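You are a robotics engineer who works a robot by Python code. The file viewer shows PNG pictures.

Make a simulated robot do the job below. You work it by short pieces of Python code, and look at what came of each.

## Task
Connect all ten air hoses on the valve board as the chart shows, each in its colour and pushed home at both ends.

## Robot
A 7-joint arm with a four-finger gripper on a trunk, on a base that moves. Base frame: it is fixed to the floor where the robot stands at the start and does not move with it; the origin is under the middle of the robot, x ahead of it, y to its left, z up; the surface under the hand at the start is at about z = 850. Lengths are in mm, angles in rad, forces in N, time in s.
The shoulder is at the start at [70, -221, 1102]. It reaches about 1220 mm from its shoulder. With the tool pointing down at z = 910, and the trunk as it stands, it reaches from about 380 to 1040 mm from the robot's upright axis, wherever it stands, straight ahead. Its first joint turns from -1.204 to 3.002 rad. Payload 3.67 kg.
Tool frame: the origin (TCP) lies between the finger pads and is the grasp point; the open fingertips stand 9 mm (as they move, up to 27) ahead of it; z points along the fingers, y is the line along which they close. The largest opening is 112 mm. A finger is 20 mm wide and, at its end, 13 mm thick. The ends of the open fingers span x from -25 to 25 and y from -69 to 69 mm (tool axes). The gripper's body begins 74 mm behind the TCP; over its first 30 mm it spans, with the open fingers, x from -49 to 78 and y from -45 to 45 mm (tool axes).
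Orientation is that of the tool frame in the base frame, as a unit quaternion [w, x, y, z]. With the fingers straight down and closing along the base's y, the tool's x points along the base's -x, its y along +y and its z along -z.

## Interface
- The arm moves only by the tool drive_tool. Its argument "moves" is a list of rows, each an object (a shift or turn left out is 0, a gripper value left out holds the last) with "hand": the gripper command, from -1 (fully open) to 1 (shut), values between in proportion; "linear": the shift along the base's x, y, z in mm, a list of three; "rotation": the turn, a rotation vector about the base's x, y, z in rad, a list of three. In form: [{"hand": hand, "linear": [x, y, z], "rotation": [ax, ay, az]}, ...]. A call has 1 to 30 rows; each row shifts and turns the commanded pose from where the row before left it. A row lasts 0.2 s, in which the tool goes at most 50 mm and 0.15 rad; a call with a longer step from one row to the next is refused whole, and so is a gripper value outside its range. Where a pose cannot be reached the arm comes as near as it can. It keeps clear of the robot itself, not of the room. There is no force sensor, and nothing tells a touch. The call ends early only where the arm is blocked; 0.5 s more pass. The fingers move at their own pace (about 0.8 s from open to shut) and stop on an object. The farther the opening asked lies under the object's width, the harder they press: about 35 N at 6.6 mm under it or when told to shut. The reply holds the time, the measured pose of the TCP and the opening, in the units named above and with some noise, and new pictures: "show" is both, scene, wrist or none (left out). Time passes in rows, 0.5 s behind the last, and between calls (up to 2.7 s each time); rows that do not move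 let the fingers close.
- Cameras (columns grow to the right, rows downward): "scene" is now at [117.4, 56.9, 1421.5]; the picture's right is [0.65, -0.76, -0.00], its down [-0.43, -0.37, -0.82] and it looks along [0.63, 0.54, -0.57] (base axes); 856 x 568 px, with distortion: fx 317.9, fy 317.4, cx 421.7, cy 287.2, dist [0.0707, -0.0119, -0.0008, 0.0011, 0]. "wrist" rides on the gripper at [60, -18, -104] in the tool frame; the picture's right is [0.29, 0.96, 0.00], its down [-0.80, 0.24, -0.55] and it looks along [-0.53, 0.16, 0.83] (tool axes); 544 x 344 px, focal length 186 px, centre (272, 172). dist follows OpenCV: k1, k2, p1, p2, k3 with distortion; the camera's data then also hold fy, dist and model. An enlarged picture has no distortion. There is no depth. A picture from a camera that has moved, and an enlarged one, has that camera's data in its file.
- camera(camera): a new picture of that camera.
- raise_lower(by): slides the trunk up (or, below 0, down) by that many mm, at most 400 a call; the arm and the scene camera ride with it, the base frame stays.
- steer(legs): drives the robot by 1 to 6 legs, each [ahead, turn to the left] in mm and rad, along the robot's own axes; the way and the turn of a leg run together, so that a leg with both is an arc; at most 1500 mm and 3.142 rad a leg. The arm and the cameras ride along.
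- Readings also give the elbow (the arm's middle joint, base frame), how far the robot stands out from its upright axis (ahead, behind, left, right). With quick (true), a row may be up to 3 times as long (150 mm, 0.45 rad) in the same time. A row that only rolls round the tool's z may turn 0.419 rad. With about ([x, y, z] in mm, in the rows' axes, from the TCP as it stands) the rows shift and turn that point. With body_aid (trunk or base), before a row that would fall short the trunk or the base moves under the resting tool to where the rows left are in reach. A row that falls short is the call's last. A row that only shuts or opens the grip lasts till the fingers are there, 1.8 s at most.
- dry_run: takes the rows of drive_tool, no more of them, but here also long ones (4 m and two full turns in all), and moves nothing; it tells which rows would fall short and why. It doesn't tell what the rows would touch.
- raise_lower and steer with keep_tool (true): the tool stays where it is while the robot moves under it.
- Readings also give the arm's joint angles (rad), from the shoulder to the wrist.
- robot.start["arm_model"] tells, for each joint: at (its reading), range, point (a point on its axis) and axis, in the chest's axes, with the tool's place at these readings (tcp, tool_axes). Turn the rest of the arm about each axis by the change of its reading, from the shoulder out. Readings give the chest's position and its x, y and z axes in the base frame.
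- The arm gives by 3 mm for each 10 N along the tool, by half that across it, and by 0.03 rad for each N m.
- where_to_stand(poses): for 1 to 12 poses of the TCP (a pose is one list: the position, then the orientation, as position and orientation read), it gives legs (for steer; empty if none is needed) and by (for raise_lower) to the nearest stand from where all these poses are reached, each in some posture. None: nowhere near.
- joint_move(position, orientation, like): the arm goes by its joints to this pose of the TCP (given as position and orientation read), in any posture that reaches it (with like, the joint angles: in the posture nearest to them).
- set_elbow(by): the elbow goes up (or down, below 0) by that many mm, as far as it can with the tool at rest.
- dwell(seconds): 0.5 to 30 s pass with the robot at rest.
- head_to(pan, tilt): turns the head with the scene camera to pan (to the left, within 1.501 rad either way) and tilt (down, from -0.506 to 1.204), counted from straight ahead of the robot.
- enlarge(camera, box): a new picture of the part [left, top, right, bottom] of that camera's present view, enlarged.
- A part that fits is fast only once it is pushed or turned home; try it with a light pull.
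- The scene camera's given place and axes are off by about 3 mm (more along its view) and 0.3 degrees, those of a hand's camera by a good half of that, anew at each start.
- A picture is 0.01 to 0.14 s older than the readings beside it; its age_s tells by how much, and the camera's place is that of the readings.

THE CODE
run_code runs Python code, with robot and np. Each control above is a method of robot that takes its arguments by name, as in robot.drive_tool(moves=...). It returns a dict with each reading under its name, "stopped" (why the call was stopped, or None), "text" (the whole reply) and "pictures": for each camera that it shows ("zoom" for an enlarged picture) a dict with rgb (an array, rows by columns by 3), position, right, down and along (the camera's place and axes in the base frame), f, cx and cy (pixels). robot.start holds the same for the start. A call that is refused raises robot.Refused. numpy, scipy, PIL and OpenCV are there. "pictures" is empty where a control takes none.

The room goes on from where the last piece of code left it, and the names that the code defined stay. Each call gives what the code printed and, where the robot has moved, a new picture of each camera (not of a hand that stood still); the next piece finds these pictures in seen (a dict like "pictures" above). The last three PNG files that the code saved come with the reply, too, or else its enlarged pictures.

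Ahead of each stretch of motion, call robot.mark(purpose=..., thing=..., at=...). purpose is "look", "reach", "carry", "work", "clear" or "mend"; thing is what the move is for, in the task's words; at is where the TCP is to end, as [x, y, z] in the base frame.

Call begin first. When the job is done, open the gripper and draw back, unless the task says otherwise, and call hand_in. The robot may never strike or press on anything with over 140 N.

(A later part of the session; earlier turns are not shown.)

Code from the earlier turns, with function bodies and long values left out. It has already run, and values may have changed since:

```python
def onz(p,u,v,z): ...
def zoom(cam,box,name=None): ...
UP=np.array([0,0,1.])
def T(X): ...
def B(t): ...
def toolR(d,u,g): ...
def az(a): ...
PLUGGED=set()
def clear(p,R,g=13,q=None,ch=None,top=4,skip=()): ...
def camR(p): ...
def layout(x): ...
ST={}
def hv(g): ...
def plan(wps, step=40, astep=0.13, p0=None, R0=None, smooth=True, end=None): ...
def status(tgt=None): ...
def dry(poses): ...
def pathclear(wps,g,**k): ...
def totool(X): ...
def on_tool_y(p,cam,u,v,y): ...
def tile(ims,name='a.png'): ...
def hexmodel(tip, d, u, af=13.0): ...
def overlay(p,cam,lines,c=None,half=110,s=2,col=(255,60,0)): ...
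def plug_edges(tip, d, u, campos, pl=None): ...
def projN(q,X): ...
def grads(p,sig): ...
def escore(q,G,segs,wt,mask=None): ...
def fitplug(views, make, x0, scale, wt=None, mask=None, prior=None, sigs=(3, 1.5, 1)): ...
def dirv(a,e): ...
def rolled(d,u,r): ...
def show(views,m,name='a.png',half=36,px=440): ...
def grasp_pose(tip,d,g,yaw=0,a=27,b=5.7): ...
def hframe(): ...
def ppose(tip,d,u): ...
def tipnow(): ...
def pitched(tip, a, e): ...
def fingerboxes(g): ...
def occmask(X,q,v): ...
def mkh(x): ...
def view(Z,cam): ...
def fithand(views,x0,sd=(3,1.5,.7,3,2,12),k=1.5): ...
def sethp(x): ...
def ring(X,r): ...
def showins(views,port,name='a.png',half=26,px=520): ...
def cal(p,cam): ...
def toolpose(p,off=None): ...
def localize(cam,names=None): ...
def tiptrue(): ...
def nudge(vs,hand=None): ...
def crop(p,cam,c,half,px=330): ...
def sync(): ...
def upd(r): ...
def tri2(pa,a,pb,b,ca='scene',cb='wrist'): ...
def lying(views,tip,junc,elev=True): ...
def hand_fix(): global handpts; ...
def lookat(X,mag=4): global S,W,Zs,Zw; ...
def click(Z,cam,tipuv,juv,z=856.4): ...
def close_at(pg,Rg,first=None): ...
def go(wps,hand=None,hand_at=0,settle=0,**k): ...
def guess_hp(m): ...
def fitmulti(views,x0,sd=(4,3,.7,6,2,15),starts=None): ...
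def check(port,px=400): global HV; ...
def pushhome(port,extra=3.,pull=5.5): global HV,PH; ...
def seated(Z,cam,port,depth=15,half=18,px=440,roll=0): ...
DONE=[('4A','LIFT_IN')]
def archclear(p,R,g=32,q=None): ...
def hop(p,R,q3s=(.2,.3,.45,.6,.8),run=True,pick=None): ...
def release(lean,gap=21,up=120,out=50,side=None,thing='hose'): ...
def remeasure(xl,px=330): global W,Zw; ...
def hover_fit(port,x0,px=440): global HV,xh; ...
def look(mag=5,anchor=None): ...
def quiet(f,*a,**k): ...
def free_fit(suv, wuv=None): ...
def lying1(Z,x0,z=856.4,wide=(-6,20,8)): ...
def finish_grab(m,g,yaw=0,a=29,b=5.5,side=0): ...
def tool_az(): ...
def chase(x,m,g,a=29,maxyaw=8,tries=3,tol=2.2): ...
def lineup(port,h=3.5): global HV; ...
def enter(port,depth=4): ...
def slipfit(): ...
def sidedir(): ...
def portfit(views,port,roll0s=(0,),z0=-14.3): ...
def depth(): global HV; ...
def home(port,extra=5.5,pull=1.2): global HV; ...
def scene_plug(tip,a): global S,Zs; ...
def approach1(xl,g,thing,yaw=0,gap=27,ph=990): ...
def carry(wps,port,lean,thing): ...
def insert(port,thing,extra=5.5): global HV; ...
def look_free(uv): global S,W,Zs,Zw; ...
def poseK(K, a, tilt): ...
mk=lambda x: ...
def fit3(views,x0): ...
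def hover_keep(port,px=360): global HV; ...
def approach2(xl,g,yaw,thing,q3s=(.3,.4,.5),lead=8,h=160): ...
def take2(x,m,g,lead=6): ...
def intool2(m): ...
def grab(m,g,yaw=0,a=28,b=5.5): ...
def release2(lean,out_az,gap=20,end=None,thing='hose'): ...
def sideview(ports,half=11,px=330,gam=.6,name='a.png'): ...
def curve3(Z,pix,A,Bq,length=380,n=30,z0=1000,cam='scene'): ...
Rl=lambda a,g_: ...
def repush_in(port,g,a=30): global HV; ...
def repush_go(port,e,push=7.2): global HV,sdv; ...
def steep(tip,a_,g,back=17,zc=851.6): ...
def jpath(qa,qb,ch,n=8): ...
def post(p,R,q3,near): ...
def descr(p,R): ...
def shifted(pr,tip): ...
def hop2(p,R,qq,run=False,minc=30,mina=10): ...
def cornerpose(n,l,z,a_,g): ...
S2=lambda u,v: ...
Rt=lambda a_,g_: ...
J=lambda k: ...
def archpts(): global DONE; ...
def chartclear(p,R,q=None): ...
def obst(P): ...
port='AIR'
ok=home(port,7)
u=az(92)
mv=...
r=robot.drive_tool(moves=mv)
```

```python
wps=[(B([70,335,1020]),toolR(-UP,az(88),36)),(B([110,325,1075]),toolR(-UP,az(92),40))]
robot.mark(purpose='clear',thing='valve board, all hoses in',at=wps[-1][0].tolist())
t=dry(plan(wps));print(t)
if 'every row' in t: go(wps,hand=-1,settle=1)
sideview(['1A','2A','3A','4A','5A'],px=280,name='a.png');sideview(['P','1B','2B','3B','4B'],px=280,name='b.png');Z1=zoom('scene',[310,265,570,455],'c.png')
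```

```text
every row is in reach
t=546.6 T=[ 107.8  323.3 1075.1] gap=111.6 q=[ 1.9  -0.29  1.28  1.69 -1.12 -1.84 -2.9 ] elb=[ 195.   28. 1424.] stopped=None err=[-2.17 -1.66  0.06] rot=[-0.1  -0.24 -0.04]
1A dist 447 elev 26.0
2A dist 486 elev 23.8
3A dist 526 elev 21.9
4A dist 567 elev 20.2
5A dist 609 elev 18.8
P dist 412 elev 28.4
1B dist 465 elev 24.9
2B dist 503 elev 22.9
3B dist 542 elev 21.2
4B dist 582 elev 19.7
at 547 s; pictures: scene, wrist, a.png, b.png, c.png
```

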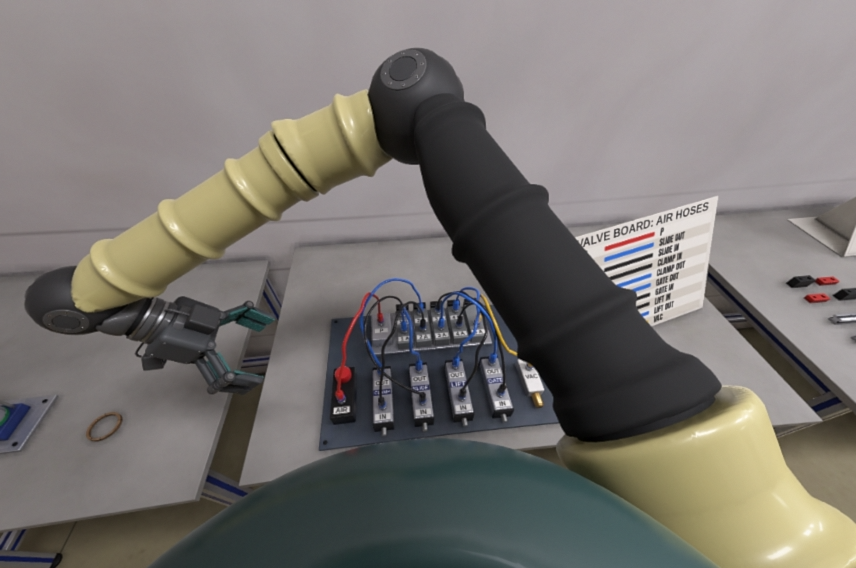

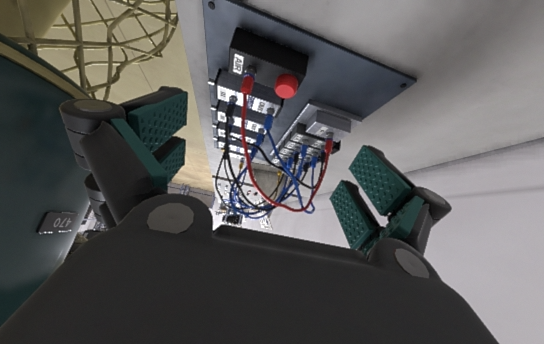

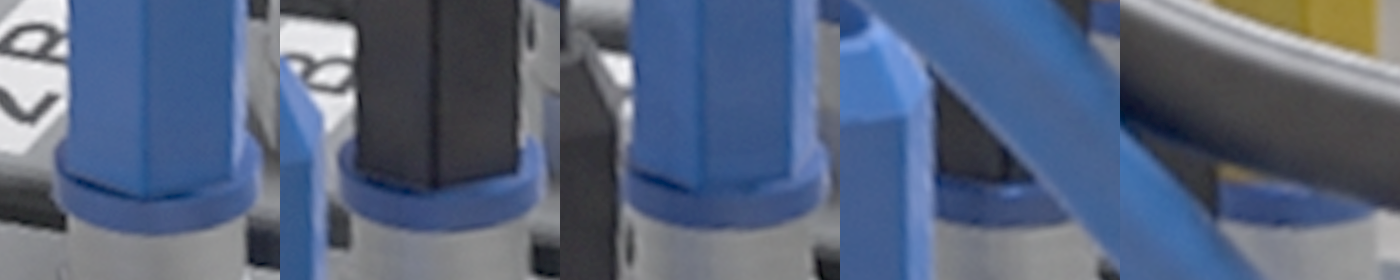

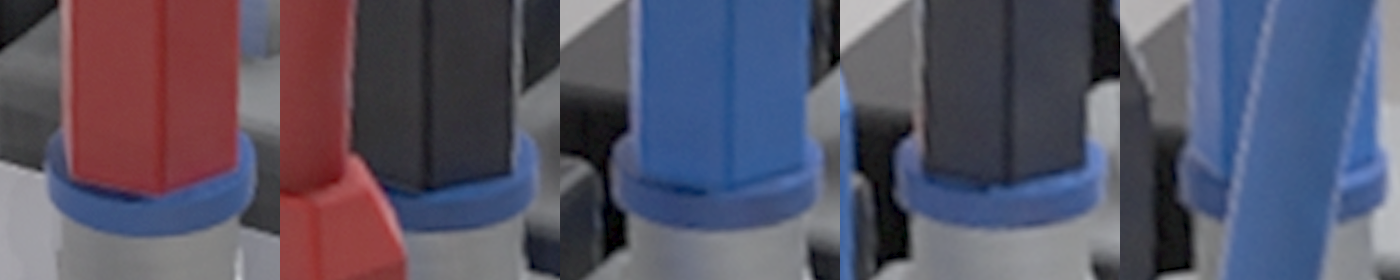

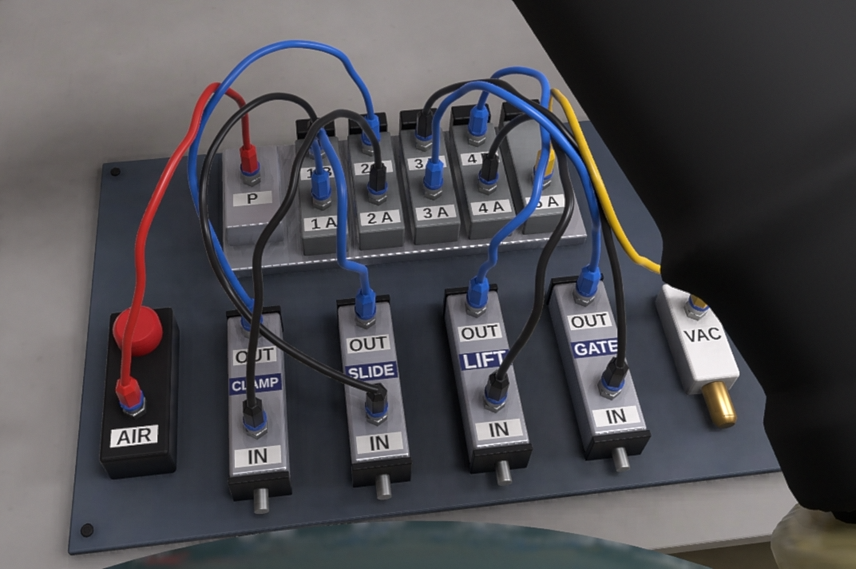

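```python
sideview(['AIR','CLAMP_IN','SLIDE_IN','LIFT_IN','GATE_IN'],px=280,name='a.png');sideview(['CLAMP_OUT','SLIDE_OUT','LIFT_OUT','GATE_OUT','VAC'],px=280,name='b.png')
S=robot.camera(camera='scene')['pictures']['scene'];q=cal(S,'scene')
print('chart lower left now',T(onz(q,571.5,355,850)),'before',T(onz(q,574.5,356.5,850)))
Z1=zoom('scene',[560,185,730,345],'c.png');print(ST['gap'],T(ST['p']),clear(ST['p'],ST['R'],112,ST['q'],ST['ch'],top=2),archclear(ST['p'],ST['R'],112,ST['q']))
```

```text
AIR dist 305 elev 41.0
CLAMP_IN dist 376 elev 32.8
SLIDE_IN dist 449 elev 27.0
LIFT_IN dist 526 elev 22.8
GATE_IN dist 605 elev 19.7
CLAMP_OUT dist 377 elev 32.8
SLIDE_OUT dist 450 elev 26.9
LIFT_OUT dist 527 elev 22.8
GATE_OUT dist 605 elev 19.7
VAC dist 687 elev 17.8
chart lower left now [ 147.52 -354.02  850.  ] before [ 142.78 -359.51  850.  ]
111.6 [ 107.83  323.34 1075.06] [(162.7, 'Bf', 'AIR'), (162.8, 'A', 'AIR')] 122
at 547 s; pictures: a.png, b.png, c.png
```

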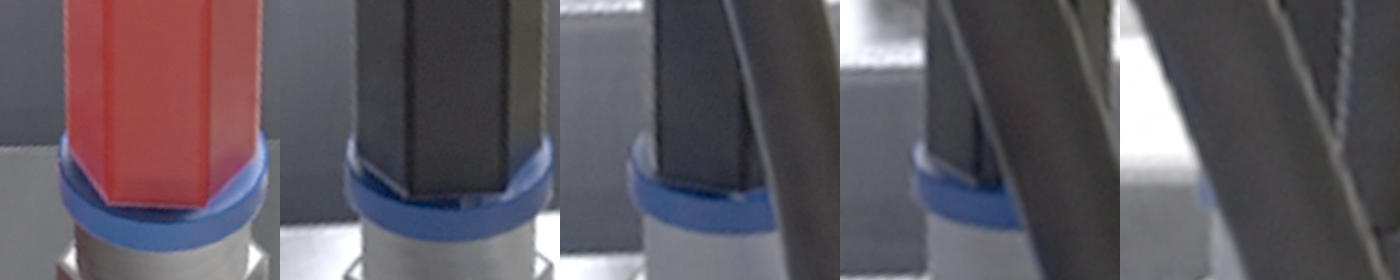

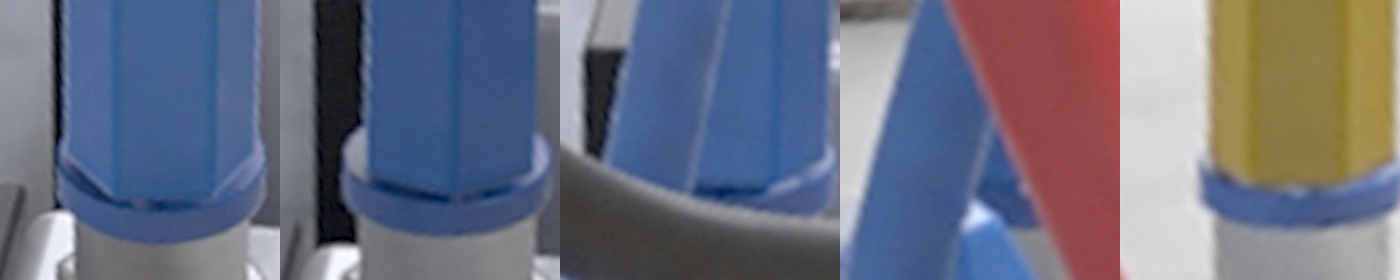

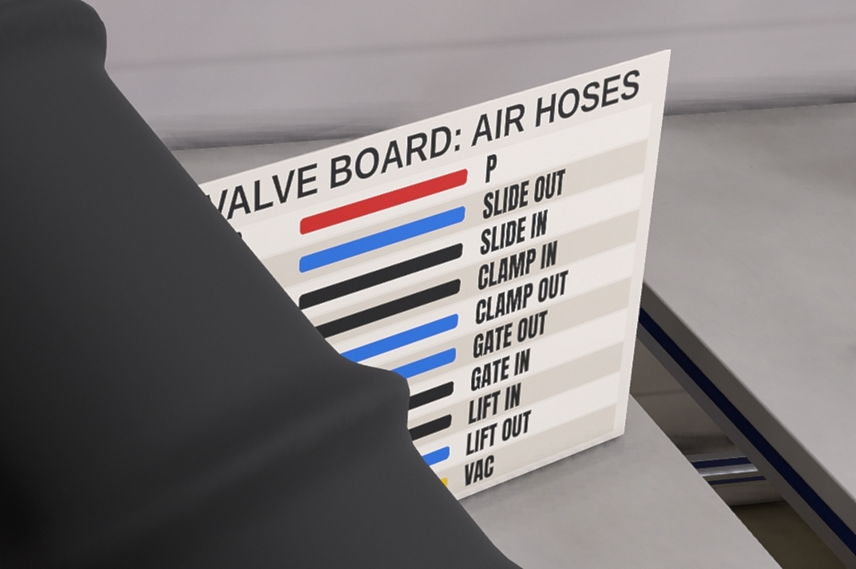

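Request:
hand_in()

```text
Handed in.
```

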